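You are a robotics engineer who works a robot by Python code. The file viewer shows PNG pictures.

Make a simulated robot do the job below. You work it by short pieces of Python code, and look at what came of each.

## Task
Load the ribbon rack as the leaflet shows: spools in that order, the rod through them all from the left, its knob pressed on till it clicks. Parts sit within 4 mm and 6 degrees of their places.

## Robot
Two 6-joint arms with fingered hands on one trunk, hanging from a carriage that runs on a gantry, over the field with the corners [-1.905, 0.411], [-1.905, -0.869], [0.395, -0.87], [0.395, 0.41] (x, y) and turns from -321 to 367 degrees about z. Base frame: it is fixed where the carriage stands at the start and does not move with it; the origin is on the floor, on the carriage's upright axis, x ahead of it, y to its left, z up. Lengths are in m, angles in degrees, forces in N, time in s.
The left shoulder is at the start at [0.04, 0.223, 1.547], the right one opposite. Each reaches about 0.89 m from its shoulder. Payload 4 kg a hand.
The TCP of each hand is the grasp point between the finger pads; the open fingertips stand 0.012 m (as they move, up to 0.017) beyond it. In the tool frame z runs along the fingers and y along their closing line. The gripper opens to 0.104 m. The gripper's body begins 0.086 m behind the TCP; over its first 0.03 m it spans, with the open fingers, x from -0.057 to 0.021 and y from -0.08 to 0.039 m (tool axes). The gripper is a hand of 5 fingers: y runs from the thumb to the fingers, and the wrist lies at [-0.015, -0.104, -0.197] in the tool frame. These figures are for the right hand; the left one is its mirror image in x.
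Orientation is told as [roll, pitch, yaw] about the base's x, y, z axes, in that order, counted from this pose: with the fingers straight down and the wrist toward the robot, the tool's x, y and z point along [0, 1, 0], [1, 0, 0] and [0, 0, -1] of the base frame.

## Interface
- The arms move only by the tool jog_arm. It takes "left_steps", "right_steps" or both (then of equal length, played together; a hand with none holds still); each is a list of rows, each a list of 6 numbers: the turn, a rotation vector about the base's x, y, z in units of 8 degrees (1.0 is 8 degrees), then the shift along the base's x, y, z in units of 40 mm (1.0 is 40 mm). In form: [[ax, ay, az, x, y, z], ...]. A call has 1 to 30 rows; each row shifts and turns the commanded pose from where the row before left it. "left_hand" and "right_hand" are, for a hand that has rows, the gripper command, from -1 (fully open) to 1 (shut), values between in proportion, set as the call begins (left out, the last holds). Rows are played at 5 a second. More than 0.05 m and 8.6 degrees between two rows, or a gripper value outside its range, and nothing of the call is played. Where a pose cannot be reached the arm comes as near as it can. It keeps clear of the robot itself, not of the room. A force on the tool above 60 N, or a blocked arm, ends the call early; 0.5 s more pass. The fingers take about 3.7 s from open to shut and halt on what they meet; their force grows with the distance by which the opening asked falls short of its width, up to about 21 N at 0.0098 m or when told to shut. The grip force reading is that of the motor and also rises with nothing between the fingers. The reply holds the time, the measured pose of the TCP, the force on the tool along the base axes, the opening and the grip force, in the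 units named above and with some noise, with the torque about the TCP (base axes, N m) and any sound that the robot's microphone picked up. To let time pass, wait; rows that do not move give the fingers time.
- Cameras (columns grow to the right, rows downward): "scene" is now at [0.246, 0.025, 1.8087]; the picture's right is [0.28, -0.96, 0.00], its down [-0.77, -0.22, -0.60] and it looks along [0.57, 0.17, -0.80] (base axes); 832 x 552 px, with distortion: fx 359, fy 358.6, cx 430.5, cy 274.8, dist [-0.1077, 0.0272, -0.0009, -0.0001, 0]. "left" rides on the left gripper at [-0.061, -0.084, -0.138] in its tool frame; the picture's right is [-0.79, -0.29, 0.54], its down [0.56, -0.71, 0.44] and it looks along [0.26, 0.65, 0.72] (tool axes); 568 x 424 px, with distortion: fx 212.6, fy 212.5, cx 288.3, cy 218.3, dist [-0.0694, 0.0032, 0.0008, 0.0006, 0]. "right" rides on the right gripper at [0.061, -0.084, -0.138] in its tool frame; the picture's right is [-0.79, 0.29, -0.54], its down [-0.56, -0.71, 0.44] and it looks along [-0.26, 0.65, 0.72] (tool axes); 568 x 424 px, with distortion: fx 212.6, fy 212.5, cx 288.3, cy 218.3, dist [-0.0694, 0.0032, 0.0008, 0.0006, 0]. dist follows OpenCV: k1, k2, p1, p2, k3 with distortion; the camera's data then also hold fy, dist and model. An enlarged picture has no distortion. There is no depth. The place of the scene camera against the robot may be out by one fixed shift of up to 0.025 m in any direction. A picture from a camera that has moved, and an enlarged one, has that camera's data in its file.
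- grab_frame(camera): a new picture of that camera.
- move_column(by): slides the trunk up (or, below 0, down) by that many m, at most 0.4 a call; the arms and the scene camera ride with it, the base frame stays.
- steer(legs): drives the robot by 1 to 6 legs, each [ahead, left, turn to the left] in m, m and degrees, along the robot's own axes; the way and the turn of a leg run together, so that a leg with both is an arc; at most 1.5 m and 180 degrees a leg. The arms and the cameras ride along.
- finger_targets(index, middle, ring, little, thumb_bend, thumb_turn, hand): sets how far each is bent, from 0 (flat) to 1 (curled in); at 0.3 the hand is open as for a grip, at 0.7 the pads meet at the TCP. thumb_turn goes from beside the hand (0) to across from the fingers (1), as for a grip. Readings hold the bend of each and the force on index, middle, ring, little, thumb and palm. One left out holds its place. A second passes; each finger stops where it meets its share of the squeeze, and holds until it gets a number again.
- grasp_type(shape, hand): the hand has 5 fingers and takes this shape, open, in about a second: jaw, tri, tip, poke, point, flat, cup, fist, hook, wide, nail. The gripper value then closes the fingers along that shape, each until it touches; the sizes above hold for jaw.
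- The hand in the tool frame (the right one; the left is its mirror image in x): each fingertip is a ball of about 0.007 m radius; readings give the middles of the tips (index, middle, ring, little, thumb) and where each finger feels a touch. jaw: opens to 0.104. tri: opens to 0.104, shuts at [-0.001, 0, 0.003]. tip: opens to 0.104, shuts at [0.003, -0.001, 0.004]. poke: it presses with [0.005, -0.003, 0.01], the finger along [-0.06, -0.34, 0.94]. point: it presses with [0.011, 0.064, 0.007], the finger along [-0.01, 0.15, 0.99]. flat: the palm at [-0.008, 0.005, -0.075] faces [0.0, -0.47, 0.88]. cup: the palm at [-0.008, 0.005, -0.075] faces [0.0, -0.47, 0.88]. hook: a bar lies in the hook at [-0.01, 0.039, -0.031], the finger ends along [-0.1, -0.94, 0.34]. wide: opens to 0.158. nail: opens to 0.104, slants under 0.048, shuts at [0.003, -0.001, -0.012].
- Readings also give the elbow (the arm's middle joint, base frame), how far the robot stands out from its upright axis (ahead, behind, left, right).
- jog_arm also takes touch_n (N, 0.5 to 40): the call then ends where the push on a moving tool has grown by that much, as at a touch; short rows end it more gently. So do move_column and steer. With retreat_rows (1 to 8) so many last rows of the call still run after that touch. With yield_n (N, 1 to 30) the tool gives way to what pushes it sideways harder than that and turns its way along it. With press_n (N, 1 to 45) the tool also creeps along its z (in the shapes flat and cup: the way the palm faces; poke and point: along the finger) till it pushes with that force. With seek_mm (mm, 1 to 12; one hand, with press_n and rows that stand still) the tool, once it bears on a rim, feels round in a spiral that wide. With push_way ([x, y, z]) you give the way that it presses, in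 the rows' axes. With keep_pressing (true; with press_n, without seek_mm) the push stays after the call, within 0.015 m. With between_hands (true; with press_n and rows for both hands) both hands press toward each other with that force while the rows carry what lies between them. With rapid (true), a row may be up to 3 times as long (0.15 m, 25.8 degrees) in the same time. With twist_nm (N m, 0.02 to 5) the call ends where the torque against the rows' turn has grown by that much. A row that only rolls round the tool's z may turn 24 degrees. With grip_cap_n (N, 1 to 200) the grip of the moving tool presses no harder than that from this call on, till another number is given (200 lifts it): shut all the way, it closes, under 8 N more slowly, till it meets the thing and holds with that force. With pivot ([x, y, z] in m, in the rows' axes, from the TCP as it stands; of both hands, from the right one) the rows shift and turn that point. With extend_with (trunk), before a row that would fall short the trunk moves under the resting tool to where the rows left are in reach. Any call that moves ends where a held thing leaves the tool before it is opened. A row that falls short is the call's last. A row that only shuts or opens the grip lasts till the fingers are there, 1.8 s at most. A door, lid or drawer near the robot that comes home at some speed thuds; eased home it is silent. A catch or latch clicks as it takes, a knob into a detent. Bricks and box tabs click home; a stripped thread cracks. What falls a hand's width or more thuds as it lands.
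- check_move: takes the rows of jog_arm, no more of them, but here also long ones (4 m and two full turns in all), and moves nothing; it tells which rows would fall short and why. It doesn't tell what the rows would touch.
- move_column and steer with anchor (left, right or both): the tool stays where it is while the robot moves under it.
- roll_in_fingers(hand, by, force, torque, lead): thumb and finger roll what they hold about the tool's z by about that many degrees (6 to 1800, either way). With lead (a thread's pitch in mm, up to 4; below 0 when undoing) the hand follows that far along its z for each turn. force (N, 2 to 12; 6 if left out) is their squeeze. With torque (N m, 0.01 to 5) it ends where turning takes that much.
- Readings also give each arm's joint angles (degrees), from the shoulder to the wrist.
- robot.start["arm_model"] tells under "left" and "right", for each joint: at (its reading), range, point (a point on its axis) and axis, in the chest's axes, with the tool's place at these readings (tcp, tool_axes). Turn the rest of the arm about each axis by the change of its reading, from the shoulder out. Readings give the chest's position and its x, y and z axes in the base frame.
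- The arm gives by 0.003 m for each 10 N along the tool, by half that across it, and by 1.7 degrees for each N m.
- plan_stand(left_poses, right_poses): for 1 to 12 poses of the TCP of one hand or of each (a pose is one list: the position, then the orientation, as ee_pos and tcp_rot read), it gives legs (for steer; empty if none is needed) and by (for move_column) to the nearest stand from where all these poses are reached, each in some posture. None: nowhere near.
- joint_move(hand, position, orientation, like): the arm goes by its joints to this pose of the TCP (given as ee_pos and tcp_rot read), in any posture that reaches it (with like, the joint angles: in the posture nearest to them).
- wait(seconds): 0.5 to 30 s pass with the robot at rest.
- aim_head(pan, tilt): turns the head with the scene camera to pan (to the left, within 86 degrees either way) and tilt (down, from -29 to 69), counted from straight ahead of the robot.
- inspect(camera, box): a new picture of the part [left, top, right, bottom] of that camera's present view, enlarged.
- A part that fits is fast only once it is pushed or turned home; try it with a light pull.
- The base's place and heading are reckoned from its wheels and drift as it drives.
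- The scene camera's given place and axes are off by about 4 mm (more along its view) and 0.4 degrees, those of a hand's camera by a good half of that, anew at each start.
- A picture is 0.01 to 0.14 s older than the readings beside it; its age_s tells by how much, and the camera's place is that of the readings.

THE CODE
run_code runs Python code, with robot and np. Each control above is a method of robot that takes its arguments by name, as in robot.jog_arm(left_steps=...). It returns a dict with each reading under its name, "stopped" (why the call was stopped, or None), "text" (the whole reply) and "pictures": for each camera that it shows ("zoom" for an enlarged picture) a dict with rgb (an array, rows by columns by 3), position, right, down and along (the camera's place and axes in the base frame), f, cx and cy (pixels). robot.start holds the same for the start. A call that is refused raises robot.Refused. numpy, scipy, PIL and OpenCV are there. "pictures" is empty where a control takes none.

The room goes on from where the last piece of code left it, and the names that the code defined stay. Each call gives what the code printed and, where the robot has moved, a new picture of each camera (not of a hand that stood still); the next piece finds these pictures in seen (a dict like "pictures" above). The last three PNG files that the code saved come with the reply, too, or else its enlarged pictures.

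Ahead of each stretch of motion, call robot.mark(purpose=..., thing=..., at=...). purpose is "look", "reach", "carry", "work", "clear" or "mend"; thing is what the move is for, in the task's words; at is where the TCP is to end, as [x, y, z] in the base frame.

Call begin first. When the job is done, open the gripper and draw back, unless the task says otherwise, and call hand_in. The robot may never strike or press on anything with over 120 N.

Request:
begin()

```text
The code runs in /workdir/runs/start0.
time: 0.0
left_ee_pos: [0.3516, 0.4004, 1.1071]
left_tcp_rot: [0.1, 0.0, -0.1]
left_force: [-0.6, -0.1, -0.6]
left_moment: [0.0, 0.0, 0.01]
left_grip_width: 0.1038
left_gripper_force: 0.1
left_shape: jaw
left_bend: [0.3, 0.3, 0.3, 0.3, 0.3, 0.98]
left_finger forces: [0.0, 0.0, 0.0, 0.1, 0.0, 0.1]
left_fingertips: [[-0.0114, 0.0575, 0.0035], [0.0097, 0.0585, 0.0036], [0.0313, 0.0586, -0.0001], [0.0547, 0.0554, -0.0185], [0.0002, -0.0584, 0.0024]]
left_joint angles: [-34.4, 50.2, 0.0, 126.5, 18.6, -50.1, 36.5]
left_elbow: [-0.0584, 0.4855, 1.3496]
right_ee_pos: [0.6229, 0.0263, 0.9773]
right_tcp_rot: [0.0, 0.0, 0.0]
right_force: [1.0, 0.5, 0.1]
right_moment: [0.0, -0.01, 0.0]
right_grip_width: 0.1038
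right_gripper_force: 0.0
right_shape: jaw
right_bend: [0.3, 0.3, 0.3, 0.3, 0.3, 0.98]
right_finger forces: [0.0, 0.0, 0.1, 0.0, 0.0, 0.1]
right_fingertips: [[0.0104, 0.0574, 0.0028], [-0.0097, 0.059, 0.0038], [-0.0321, 0.0591, 0.0007], [-0.0544, 0.0549, -0.0178], [0.0007, -0.0588, 0.0024]]
right_joint angles: [35.2, -16.9, 0.0, 38.4, 152.9, 39.7, -159.1]
right_elbow: [0.2514, -0.1222, 1.2947]
trunk travel left (down, up): [-0.72, 0.08]
robot x, y, heading: [0.0031, -0.0014, 0.3]
stands out: [0.698, 0.132, 0.569, 0.292]
chest position: [-0.0, 0.0007, 1.5479]
chest axes: [[1.0, 0.0, 0.0], [0.0, 1.0, 0.0], [0.0, 0.0, 1.0]]
head pan, tilt: [16.2, 53.3]
at 0 s; pictures: scene, right, left
```

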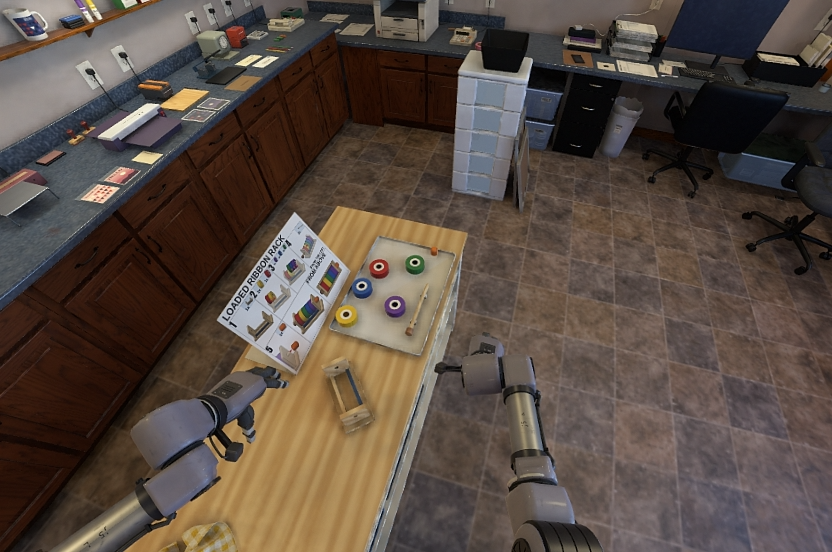

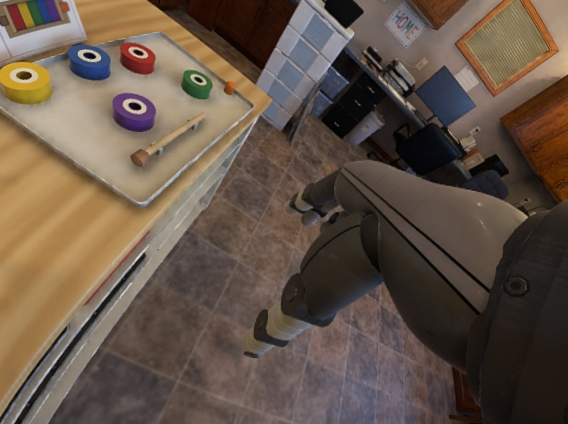

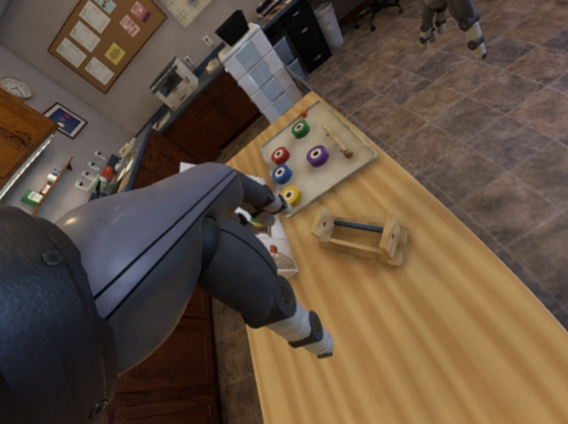

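```python
r=robot.inspect(camera="scene", box=[205,200,365,385])
from PIL import Image
Image.fromarray(r['pictures']['zoom']['rgb']).save('a.png')
print(r['text'])
r=robot.inspect(camera="scene", box=[300,340,400,445])
Image.fromarray(r['pictures']['zoom']['rgb']).save('b.png')
r=robot.inspect(camera="scene", box=[320,225,470,365])
Image.fromarray(r['pictures']['zoom']['rgb']).save('c.png')
print({k:v for k,v in r['pictures']['zoom'].items() if k!='rgb'})
print(robot.start.keys()); print(robot.start['arm_model'])
```

```text
2.83 times; it has an f, cx and cy of its own
{'position': array([0.246 , 0.025 , 1.8087]), 'right': array([ 0.2786, -0.9604,  0.    ]), 'down': array([-0.7698, -0.2234, -0.5979]), 'along': array([ 0.5742,  0.1666, -0.8016]), 'f': 1388.3, 'cx': 556.4, 'cy': 194.9, 'age_s': 0.034}
dict_keys(['stopped', 'text', 'time', 'left_ee_pos', 'left_tcp_rot', 'left_force', 'left_moment', 'left_grip_width', 'left_gripper_force', 'left_shape', 'left_bend', 'left_finger forces', 'left_fingertips', 'left_joint angles', 'left_elbow', 'right_ee_pos', 'right_tcp_rot', 'right_force', 'right_moment', 'right_grip_width', 'right_gripper_force', 'right_shape', 'right_bend', 'right_finger forces', 'right_fingertips', 'right_joint angles', 'right_elbow', 'trunk travel left (down, up)', 'robot x, y, heading', 'stands out', 'chest position', 'chest axes', 'head pan, tilt', 'pictures', 'arm_model'])
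{'left': {'at': [-34.45, 50.22, 0.0, 126.53, 18.62, -50.15, 36.53], 'range': [[-66.0, 170.0], [-23.0, 147.0], [0.0, 0.0], [2.0, 144.0], [-164.0, 164.0], [-115.0, 115.0], [-172.0, 172.0]], 'point': [[0.04, 0.1523, 0.0], [0.04, 0.223, 0.0], [0.0026, 0.3023, -0.0545], [-0.0596, 0.4875, -0.1987], [0.0332, 0.4609, -0.2356], [0.2474, 0.4151, -0.2427], [0.2805, 0.4151, -0.2867]], 'axis': [[0.0, -1.0, 0.0], [0.8246, 0.0, -0.5657], [0.0, 0.0, 0.0], [-0.4347, -0.6398, -0.6337], [-0.8781, 0.4574, 0.1405], [-0.4758, -0.8035, -0.3578], [-0.6016, 0.0006, 0.7988]], 'slides': [False, False, False, False, False, False, False], 'tcp': [0.3518, 0.4, -0.44], 'tool_axes': [[0.0004, 1.0, -0.0005], [1.0, -0.0004, -0.0002], [-0.0002, -0.0005, -1.0]]}, 'right': {'at': [35.16, -16.93, 0.0, 38.41, 152.89, 39.73, -159.07], 'range': [[-66.0, 170.0], [-23.0, 147.0], [0.0, 0.0], [2.0, 144.0], [-164.0, 164.0], [-115.0, 115.0], [-172.0, 172.0]], 'point': [[0.04, -0.1524, 0.0], [0.04, -0.223, 0.0], [0.0969, -0.1929, -0.0807], [0.2543, -0.1228, -0.2517], [0.3382, -0.0947, -0.3053], [0.5177, 0.0116, -0.3723], [0.5508, 0.0116, -0.4162]], 'axis': [[0.0, -1.0, 0.0], [-0.8175, 0.0, -0.5759], [0.0, 0.0, 0.0], [0.1677, -0.9567, -0.2381], [0.9396, 0.2282, -0.255], [-0.2852, 0.934, -0.2151], [0.6018, -0.0002, -0.7986]], 'slides': [False, False, False, False, False, False, False], 'tcp': [0.6221, 0.0266, -0.5695], 'tool_axes': [[0.0001, 1.0, -0.0002], [1.0, -0.0001, 0.0], [0.0, -0.0002, -1.0]]}}
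at 0 s; pictures: a.png, b.png, c.png
```

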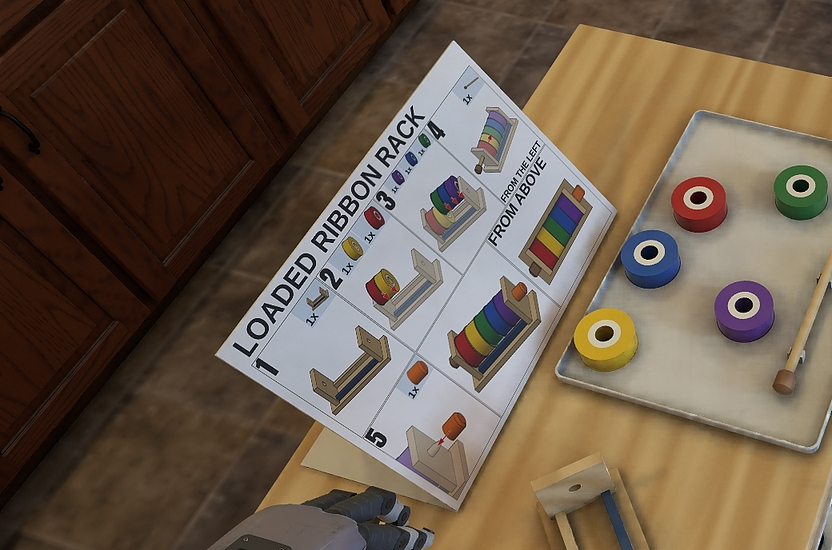

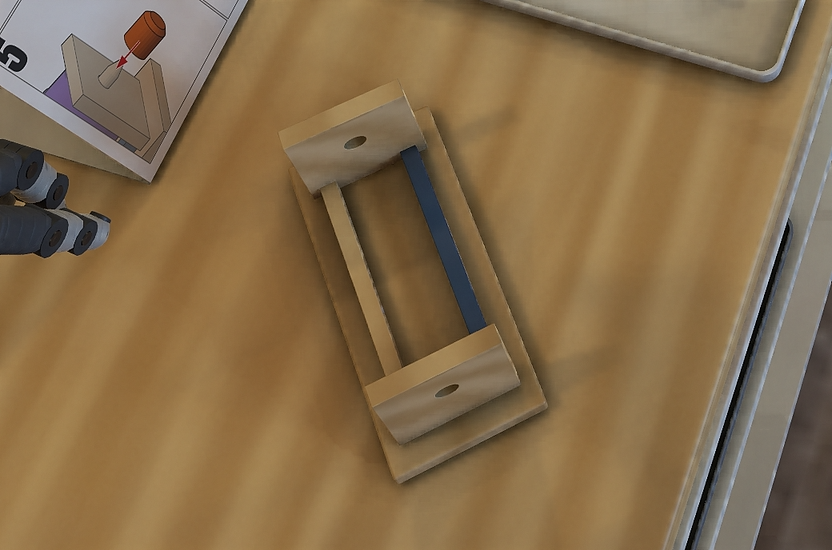

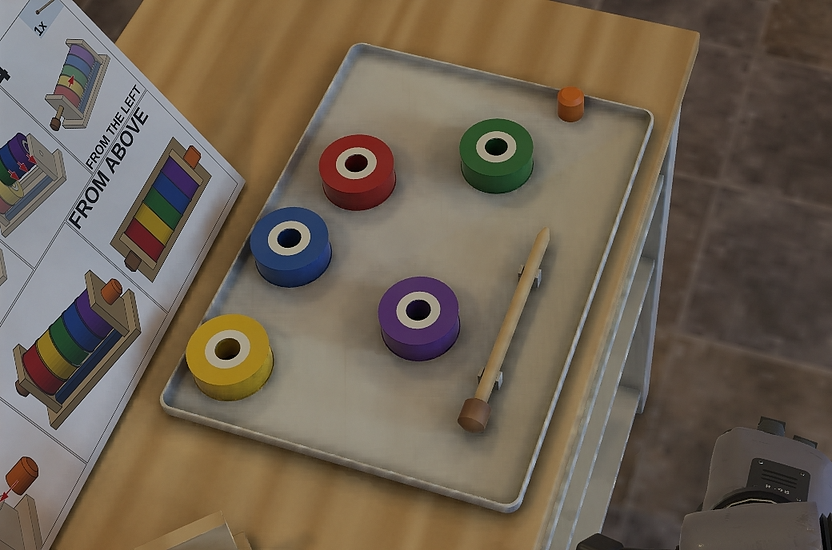

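```python
import cv2
r=robot.inspect(camera="scene", box=[205,200,365,385])
Z0=r['pictures']['zoom']
S=robot.start['pictures']
print({k:v for k,v in S['scene'].items() if k!='rgb'})
print({k:v for k,v in S['left'].items() if k!='rgb'})
print({k:v for k,v in S['right'].items() if k!='rgb'})
print({k:v for k,v in Z0.items() if k!='rgb'})
def ray(P,u,v):
    if 'dist' in P and P['dist'] is not None:
        K=np.array([[P['f'],0,P['cx']],[0,P.get('fy',P['f']),P['cy']],[0,0,1.]])
        p=cv2.undistortPointsIter(np.array([[[u,v]]],float),K,np.array(P['dist'],float),None,None,(3,100,1e-9))[0,0]
    else:
        p=np.array([(u-P['cx'])/P['f'],(v-P['cy'])/P['f']])
    d=p[0]*np.array(P['right'])+p[1]*np.array(P['down'])+np.array(P['along'])
    return np.array(P['position']),d/np.linalg.norm(d)
def proj(P,X):
    X=np.atleast_2d(np.array(X,float))-np.array(P['position'])
    c=np.stack([X@np.array(P['right']),X@np.array(P['down']),X@np.array(P['along'])],1)
    if 'dist' in P and P['dist'] is not None:
        K=np.array([[P['f'],0,P['cx']],[0,P.get('fy',P['f']),P['cy']],[0,0,1.]])
        return cv2.projectPoints(c,np.zeros(3),np.zeros(3),K,np.array(P['dist'],float))[0][:,0]
    return np.stack([P['cx']+P['f']*c[:,0]/c[:,2],P['cy']+P['f']*c[:,1]/c[:,2]],1)
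def onz(P,u,v,z):
    o,d=ray(P,u,v); return o+d*(z-o[2])/d[2]
def tri(*obs):
    A=np.zeros((3,3));b=np.zeros(3);rs=[]
    for P,u,v in obs:
        o,d=ray(P,u,v);M=np.eye(3)-np.outer(d,d);A+=M;b+=M@o;rs.append((o,M))
    X=np.linalg.solve(A,b)
    return X,[round(float(np.linalg.norm(M@(X-o)))*1000,1) for o,M in rs]
src=np.float32([[216,354],[457,40],[617,210],[457,511]])
W,H=1800,1250
Hm=cv2.getPerspectiveTransform(src,np.float32([[0,0],[W,0],[W,H],[0,H]]))
out=np.zeros((H,W,3),np.uint8)
def K_(P): return np.array([[P['f'],0,P['cx']],[0,P['f'],P['cy']],[0,0,1.]])
def R_(P): return np.array([P['right'],P['down'],P['along']])
for bx in [[205,200,365,385],[210,280,310,350],[250,310,350,380],[260,260,360,330],[250,205,350,275],[230,250,330,320]]:
    z=robot.inspect(camera="scene", box=bx)['pictures']['zoom']
    Hh=Hm@K_(Z0)@R_(Z0)@R_(z).T@np.linalg.inv(K_(z))
    w=cv2.warpPerspective(z['rgb'],Hh,(W,H),flags=cv2.INTER_CUBIC)
    m=cv2.warpPerspective(np.ones(z['rgb'].shape[:2],np.uint8),Hh,(W,H),flags=cv2.INTER_NEAREST)
    m=cv2.erode(m,np.ones((7,7),np.uint8))>0
    out[m]=w[m]
Image.fromarray(out).save('a.png')
```

```text
{'position': array([0.246 , 0.025 , 1.8087]), 'right': array([ 0.2786, -0.9604,  0.    ]), 'down': array([-0.7698, -0.2234, -0.5979]), 'along': array([ 0.5742,  0.1666, -0.8016]), 'f': 359.0, 'cx': 430.5, 'cy': 274.8, 'fy': 358.6, 'dist': array([-1.077e-01,  2.720e-02, -9.000e-04, -1.000e-04,  0.000e+00]), 'model': 'radial', 'age_s': 0.034}
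{'position': array([0.2683, 0.3385, 1.2461]), 'right': array([-0.2884, -0.7889, -0.5426]), 'down': array([-0.7053,  0.5583, -0.4368]), 'along': array([ 0.6475,  0.2568, -0.7175]), 'f': 212.6, 'cx': 288.3, 'cy': 218.3, 'fy': 212.5, 'dist': array([-0.0694,  0.0032,  0.0008,  0.0006,  0.    ]), 'model': 'radial', 'age_s': 0.038}
{'position': array([0.537 , 0.0855, 1.1159]), 'right': array([ 0.2882, -0.7889,  0.5427]), 'down': array([-0.7064, -0.5578, -0.4358]), 'along': array([ 0.6465, -0.2577, -0.718 ]), 'f': 212.6, 'cx': 288.3, 'cy': 218.3, 'fy': 212.5, 'dist': array([-0.0694,  0.0032,  0.0008,  0.0006,  0.    ]), 'model': 'radial', 'age_s': 0.039}
{'position': array([0.246 , 0.025 , 1.8087]), 'right': array([ 0.2786, -0.9604,  0.    ]), 'down': array([-0.7698, -0.2234, -0.5979]), 'along': array([ 0.5742,  0.1666, -0.8016]), 'f': 1014.9, 'cx': 844.7, 'cy': 221.0, 'age_s': 0.034}
at 0 s; pictures: a.png
```

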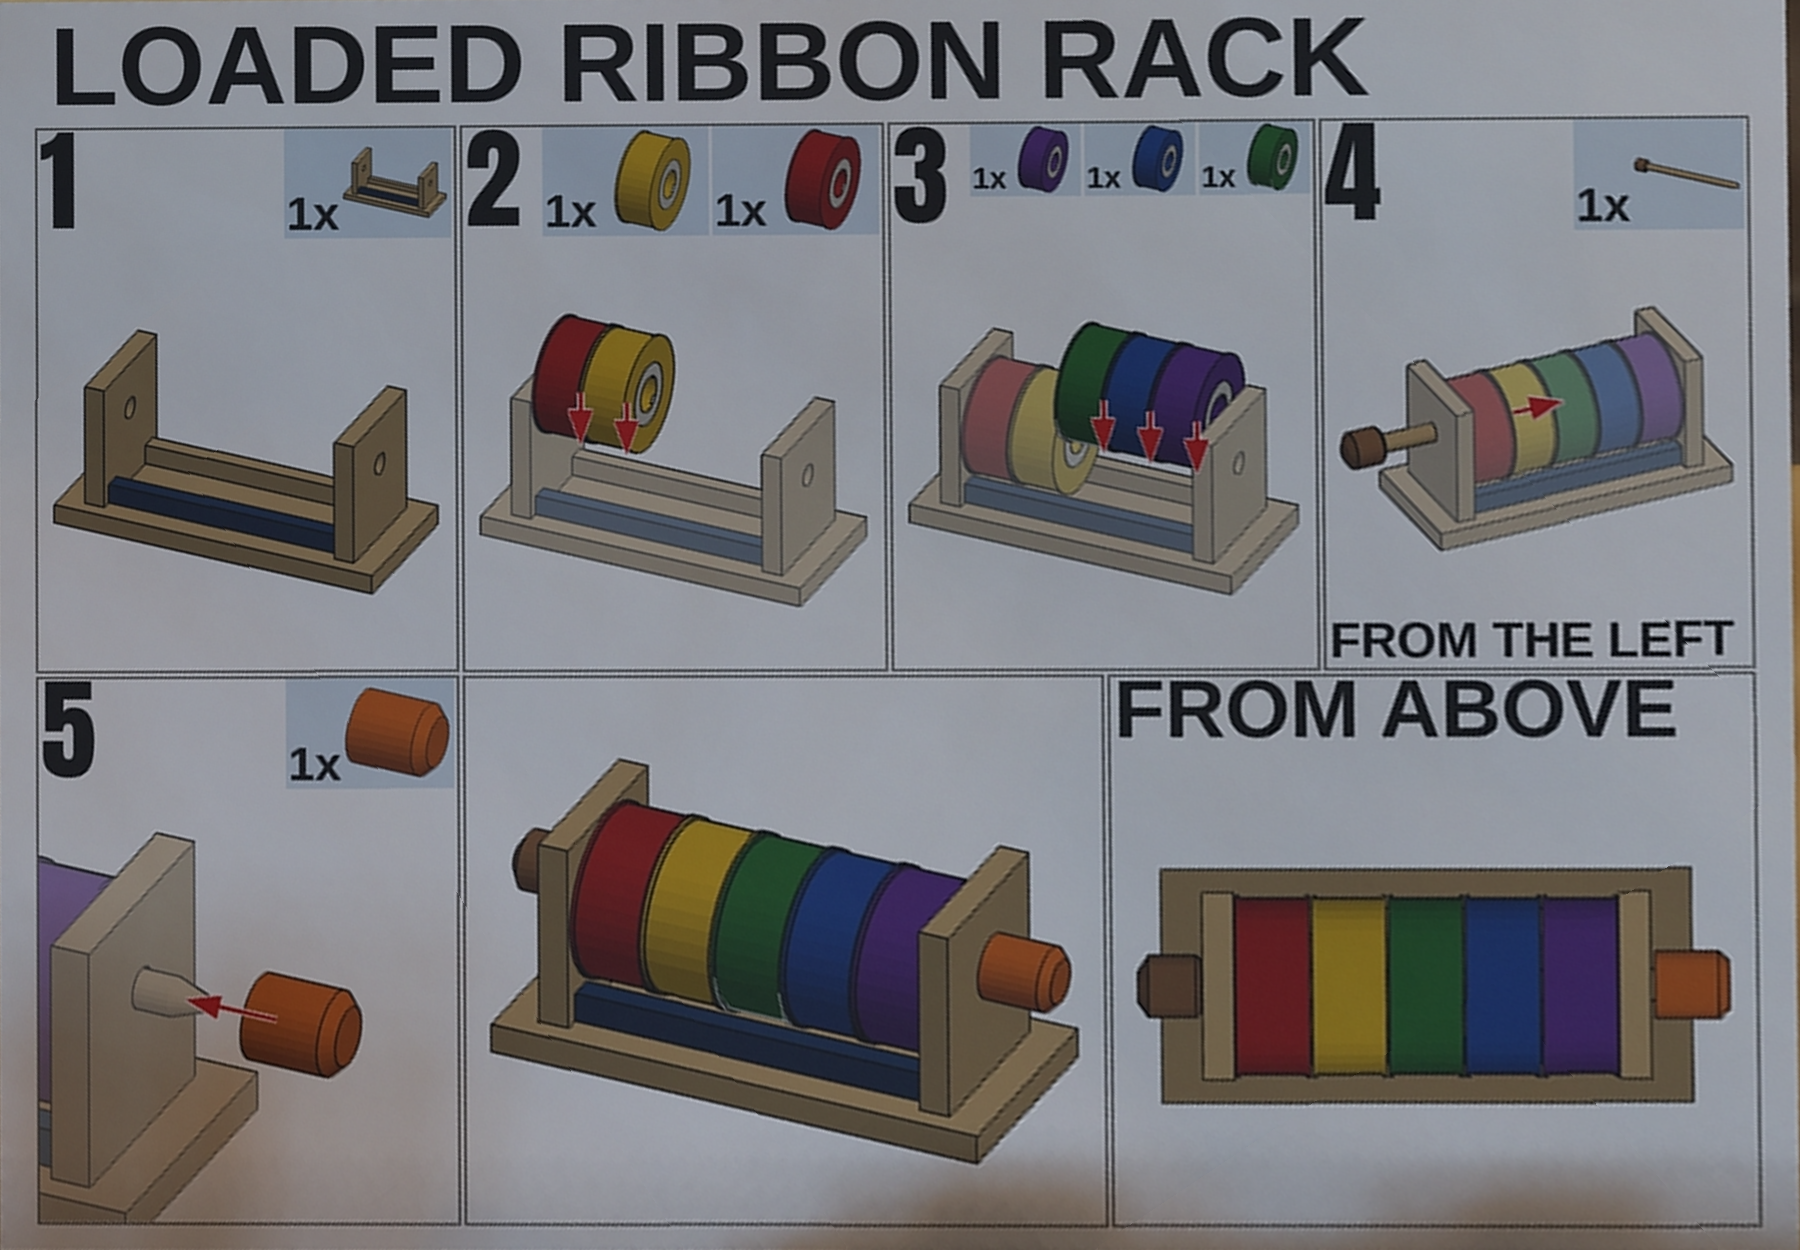

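```python
def zoom(cam,box,name=None):
    z=robot.inspect(camera=cam, box=[int(b) for b in box])['pictures']['zoom']
    if name: Image.fromarray(z['rgb']).save(name)
    return z
ZsR=zoom('scene',[300,348,400,440],'a.png')
ZlR=zoom('left',[305,195,415,277],'b.png')
print(ZsR['rgb'].shape,ZlR['rgb'].shape,ZsR['f'],ZlR['f'])
Image.fromarray(cv2.resize(ZlR['rgb'],None,fx=2,fy=2,interpolation=cv2.INTER_CUBIC)).save('b.png')
Image.fromarray(cv2.resize(ZsR['rgb'],None,fx=2,fy=2,interpolation=cv2.INTER_CUBIC)).save('a.png')
```

```text
(550, 832, 3) (421, 568, 3) 2011.4 1060.3
at 0 s; pictures: b.png, a.png
```

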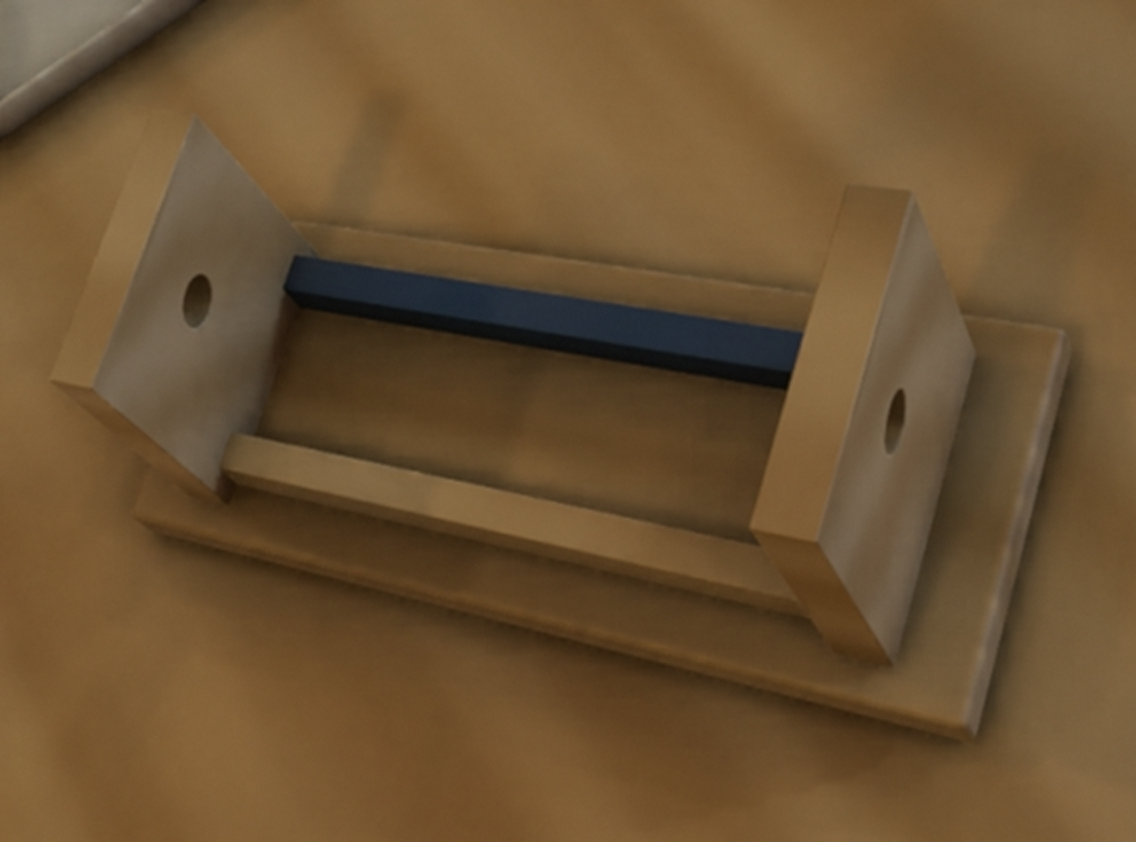

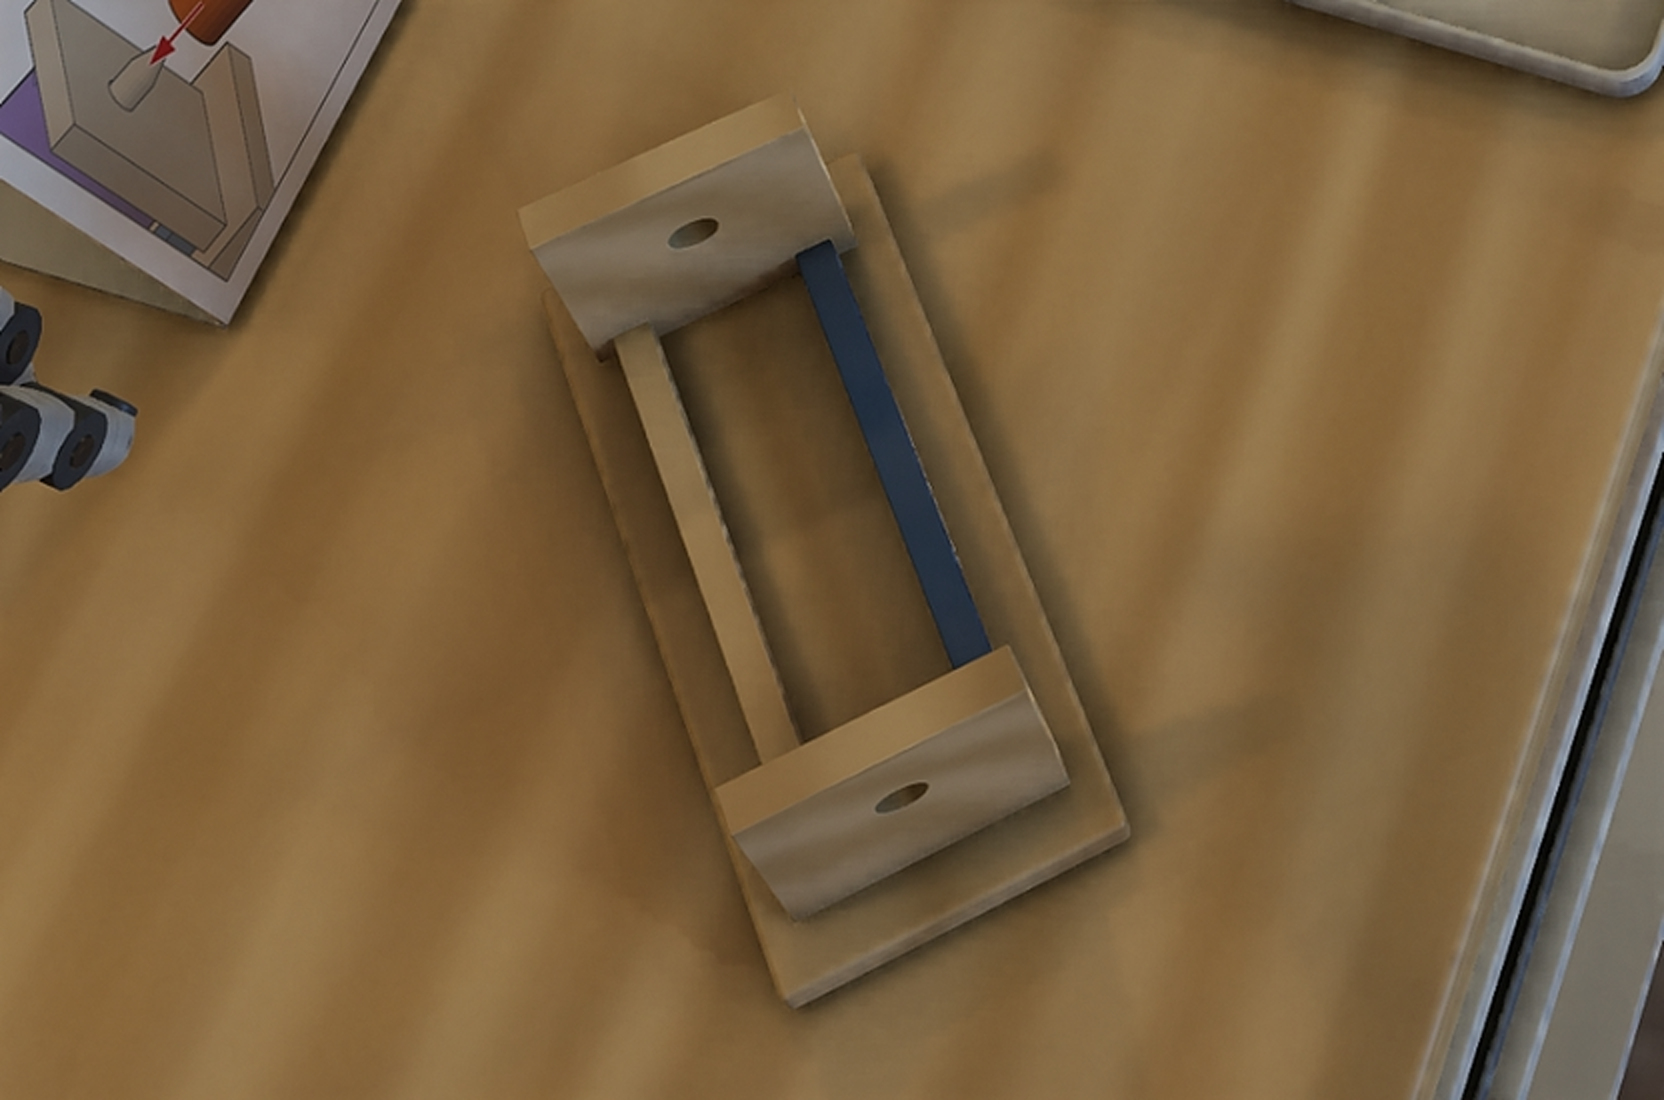

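```python
def zoom(cam,box,name=None,s=2):
    z=robot.inspect(camera=cam, box=[int(b) for b in box])['pictures']['zoom']
    if name: Image.fromarray(cv2.resize(z['rgb'],None,fx=s,fy=s,interpolation=cv2.INTER_CUBIC)).save(name)
    return z
ZsT=zoom('scene',[325,232,465,360],'a.png')
ZlT=zoom('left',[250,95,390,220],'b.png')
ZrT=zoom('right',[0,20,265,215],'c.png')
```

```text
at 0 s; pictures: a.png, b.png, c.png
```

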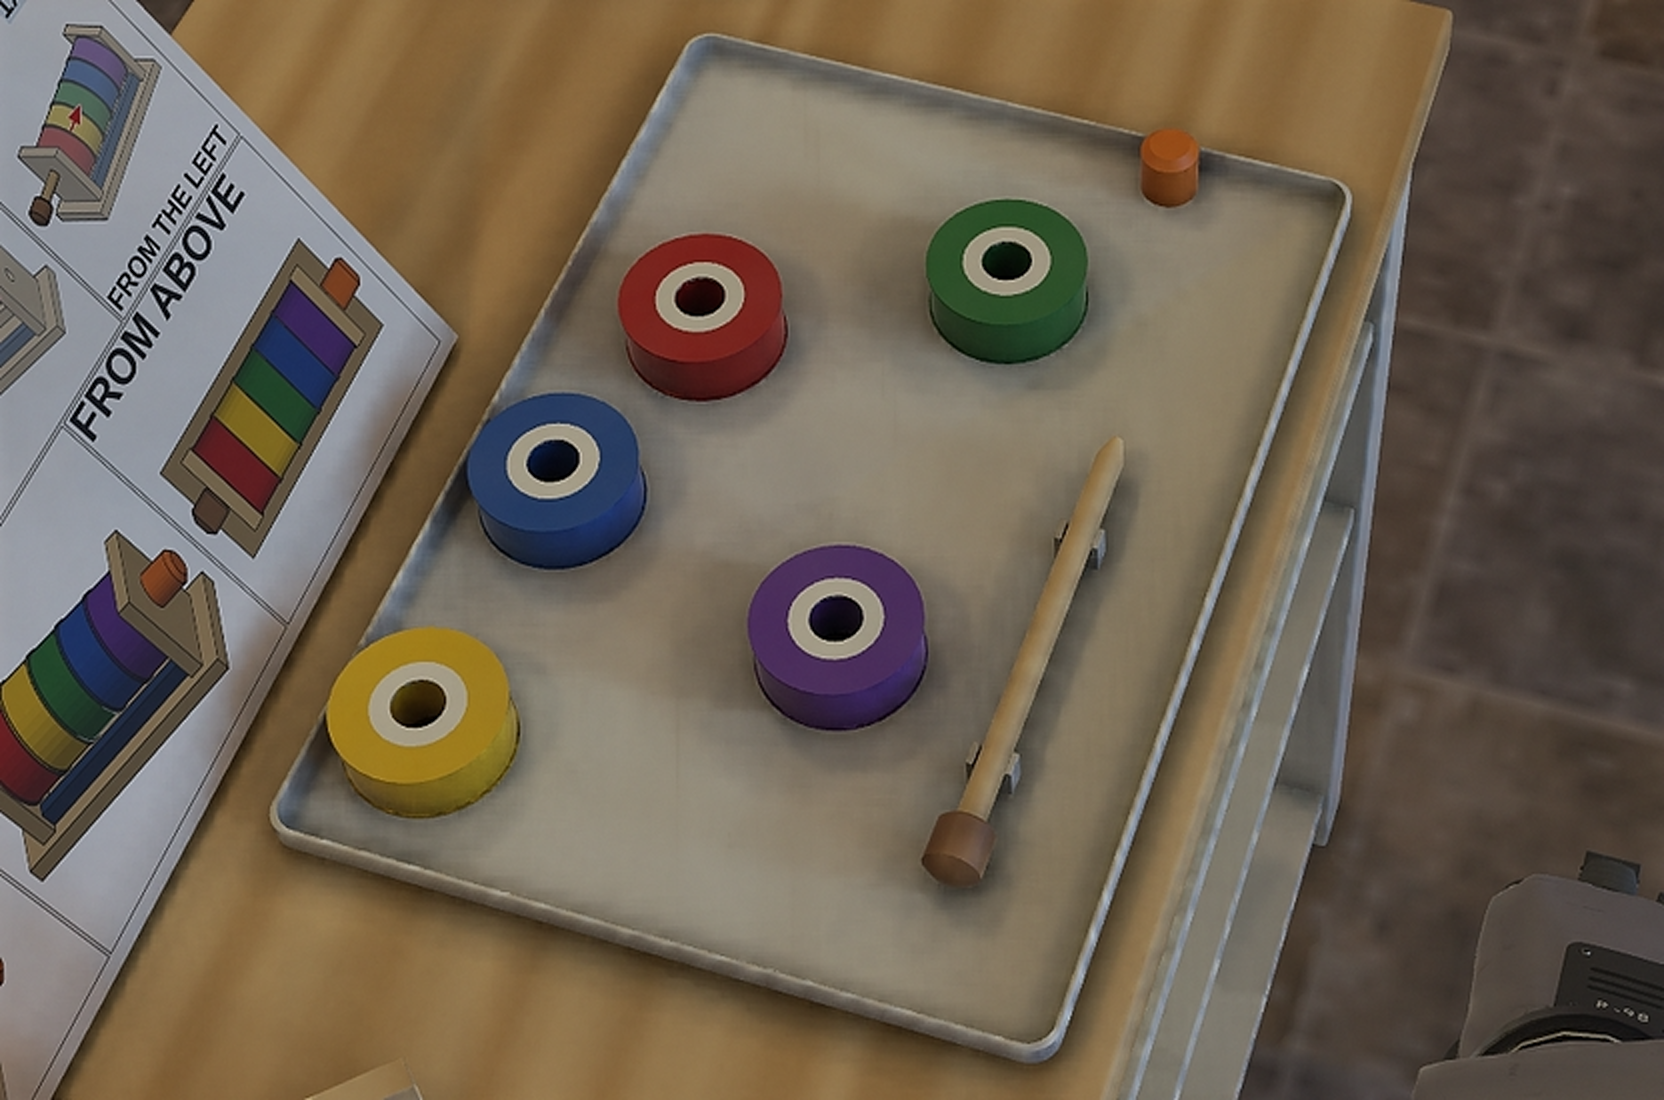

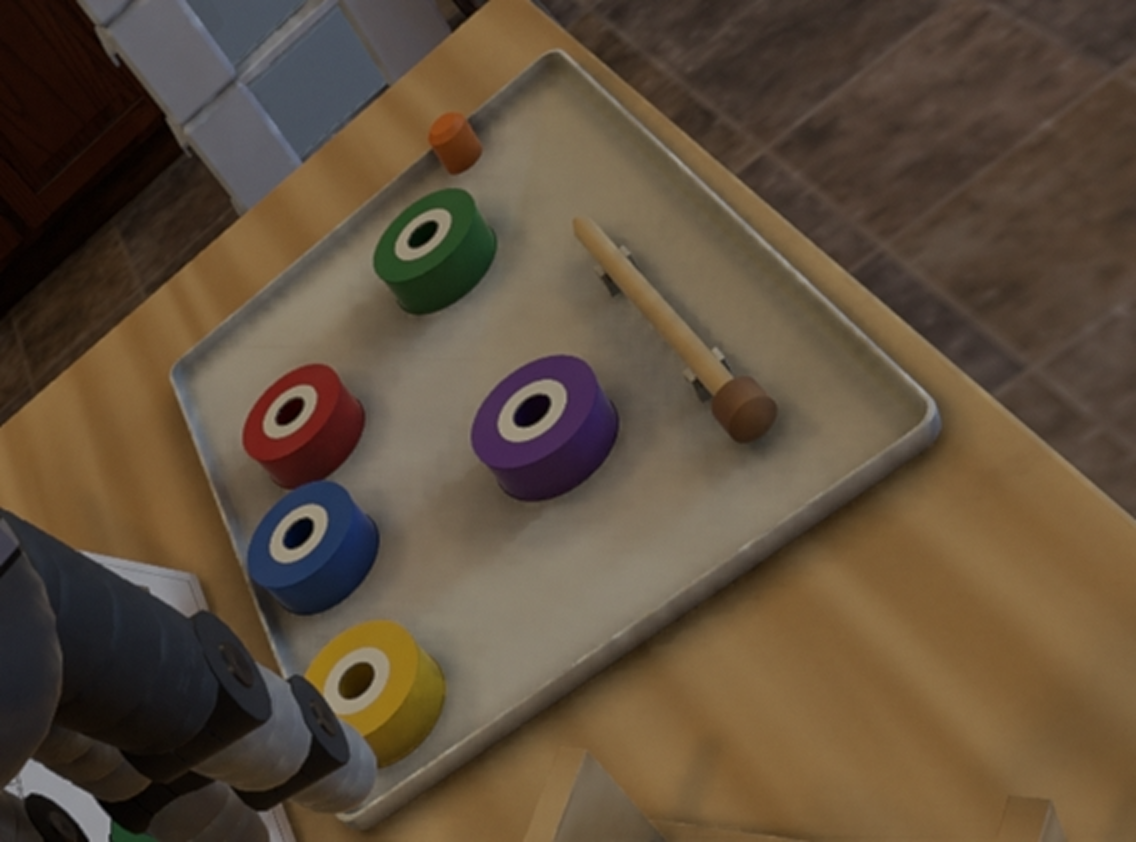

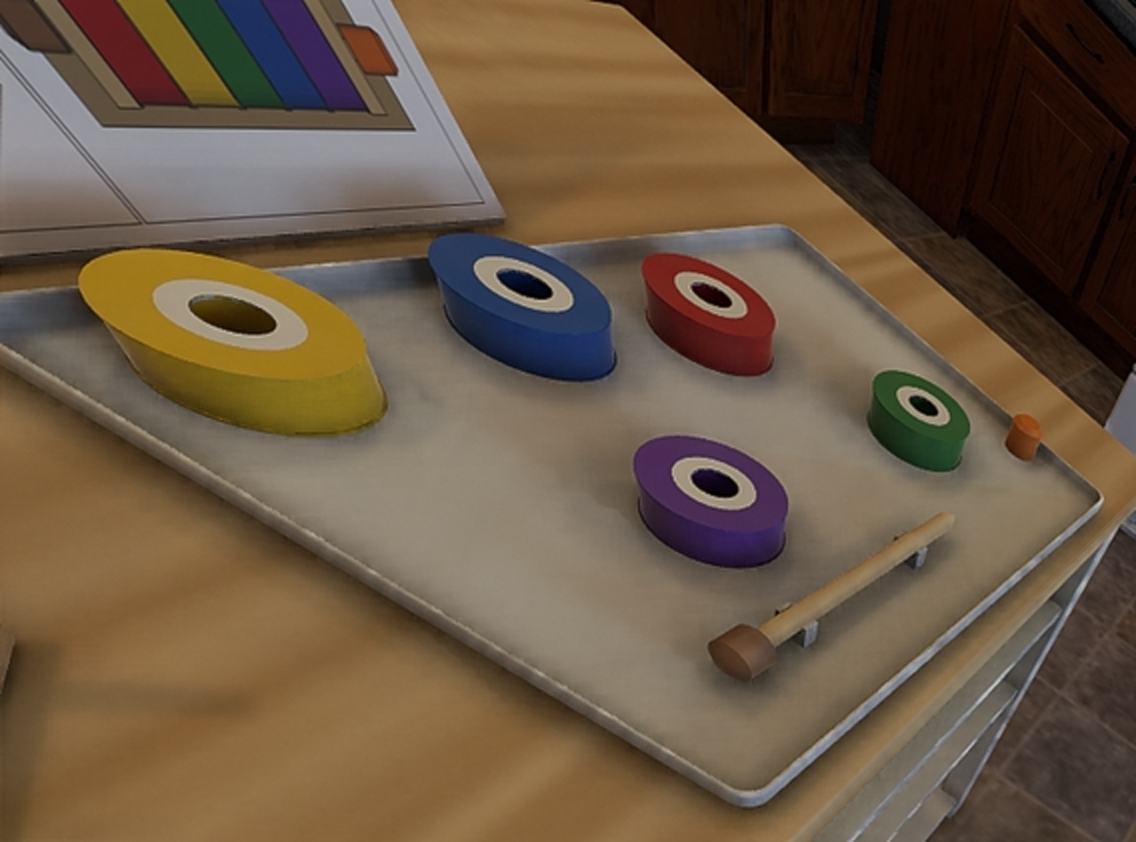

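```python
from scipy.optimize import least_squares
from scipy.spatial.transform import Rotation as Rot
np.set_printoptions(precision=4,suppress=True,linewidth=160)
h=lambda u,v,s=2:((u+.5)/s-.5,(v+.5)/s-.5)
obs={
'red':[(ZsT,'s',700,296.5),(ZlT,'l',290,411.5),(ZrT,'r',710.5,294.5)],
'green':[(ZsT,'s',1006.5,260.5),(ZlT,'l',423.5,234.5),(ZrT,'r',923,405.5)],
'blue':[(ZsT,'s',553,460.5),(ZlT,'l',298.5,533),(ZrT,'r',524,284)],
'purple':[(ZsT,'s',836,618),(ZlT,'l',532,410.5),(ZrT,'r',714,483)],
'yellow':[(ZsT,'s',418,703.5),(ZlT,'l',356.5,681),(ZrT,'r',232,314.5)],
'knobtop':[(ZsT,'s',1169.5,144),(ZlT,'l',446,126),(ZrT,'r',1027,422)],
'tip':[(ZsT,'s',1118,439),(ZlT,'l',577,221),(ZrT,'r',952,517)],
'head':[(ZsT,'s',951,866),(ZlT,'l',752,418),(ZrT,'r',729,661)],
'hN':[(ZsR,'s',902,797.5),(ZlR,'l',895.5,420)],
'hF':[(ZsR,'s',693,233),(ZlR,'l',197.5,300.5)],
'N1':[(ZsR,'s',1028,686),(ZlR,'l',912,191)],
'N2':[(ZsR,'s',731,834),(ZlR,'l',820,541)],
'N3':[(ZsR,'s',1007,644),(ZlR,'l',847,185)],
'N4':[(ZsR,'s',715,789),(ZlR,'l',750,529)],
'F1':[(ZsR,'s',806,125),(ZlR,'l',195,116)],
'F2':[(ZsR,'s',531,251),(ZlR,'l',93,388)],
'F4':[(ZsR,'s',517,211),(ZlR,'l',52,380)],
'B1':[(ZsR,'s',1128,822),(ZlR,'l',1063,330)],
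'B2':[(ZsR,'s',786,995),(ZlR,'l',967,730)],
'blue1':[(ZsR,'s',830,239),(ZlR,'l',295,255)],
'blue2':[(ZsR,'s',795,255),(ZlR,'l',283,289)],
'rail1':[(ZsR,'s',649,322),(ZlR,'l',234,433)],
'rail2':[(ZsR,'s',613,338),(ZlR,'l',221,468)],
'NB1':[(ZsR,'s',1071,783),(ZlR,'l',976,354)],
'NB2':[(ZsR,'s',796,921),(ZlR,'l',893,664)],
}
def adj(P,c):
    Q=dict(P); R=Rot.from_rotvec(c[3:]).as_matrix()
    Q['position']=np.array(P['position'])+c[:3]
    for k in('right','down','along'):Q[k]=R@np.array(P[k])
    return Q
names=list(obs)
X0=np.array([tri(*[(P,*h(u,v)) for P,c,u,v in obs[n]])[0] for n in names])
def res(p):
    C={'s':p[0:6],'l':p[6:12],'r':p[12:18]};X=p[18:].reshape(-1,3);o=[]
    for n,x in zip(names,X):
        for P,c,u,v in obs[n]:
            o+=list((proj(adj(P,C[c]),x)[0]-h(u,v))/0.6)
    o+=list(C['s'][:3]/.013)+list(C['s'][3:]/np.radians(.3))
    for c in 'lr': o+=list(C[c][:3]/.0018)+list(C[c][3:]/np.radians(.2))
    return np.array(o)
s=least_squares(res,np.r_[np.zeros(18),X0.ravel()])
print(s.cost);print(s.x[:18].reshape(3,6))
PT=dict(zip(names,s.x[18:].reshape(-1,3)))
for n in names:print(n,PT[n])
C0={'s':s.x[0:6],'l':s.x[6:12],'r':s.x[12:18]}
```

```text
13.395911015894923
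[[ 0.0065  0.004   0.0055  0.0026 -0.003   0.0025]
 [-0.0004 -0.0001 -0.0009 -0.0003  0.0023 -0.0001]
 [ 0.0002  0.      0.0008  0.0002 -0.0004 -0.0013]]
red [0.9704 0.436  0.7954]
green [1.0259 0.3165 0.7953]
blue [0.8738 0.4627 0.7951]
purple [0.8349 0.326  0.7945]
yellow [0.7525 0.468  0.7947]
knobtop [1.11   0.2677 0.7938]
tip [0.9589 0.2467 0.7807]
head [0.7501 0.2505 0.7813]
hN [0.449  0.3008 0.8229]
hF [0.5623 0.4084 0.8239]
N1 [0.4749 0.2751 0.8497]
N2 [0.4244 0.3266 0.8524]
N3 [0.4823 0.2833 0.8511]
N4 [0.433  0.3351 0.8513]
F1 [0.5885 0.3832 0.8502]
F2 [0.5376 0.4339 0.8532]
F4 [0.5461 0.4421 0.8527]
B1 [0.4694 0.2586 0.7719]
B2 [0.4084 0.323  0.7709]
blue1 [0.5824 0.3866 0.7879]
blue2 [0.5757 0.3936 0.788 ]
rail1 [0.5479 0.4226 0.7879]
rail2 [0.5412 0.4295 0.7883]
NB1 [0.4737 0.2752 0.774 ]
NB2 [0.4246 0.3269 0.7758]
at 0 s; pictures: none, as the robot has not moved
```

```python
z1=zoom('scene',[190,350,310,470],'a.png')
z2=zoom('scene',[425,325,545,405],'b.png')
z3=zoom('left',[400,0,500,70],'c.png')
```

```text
at 0 s; pictures: a.png, b.png, c.png
```

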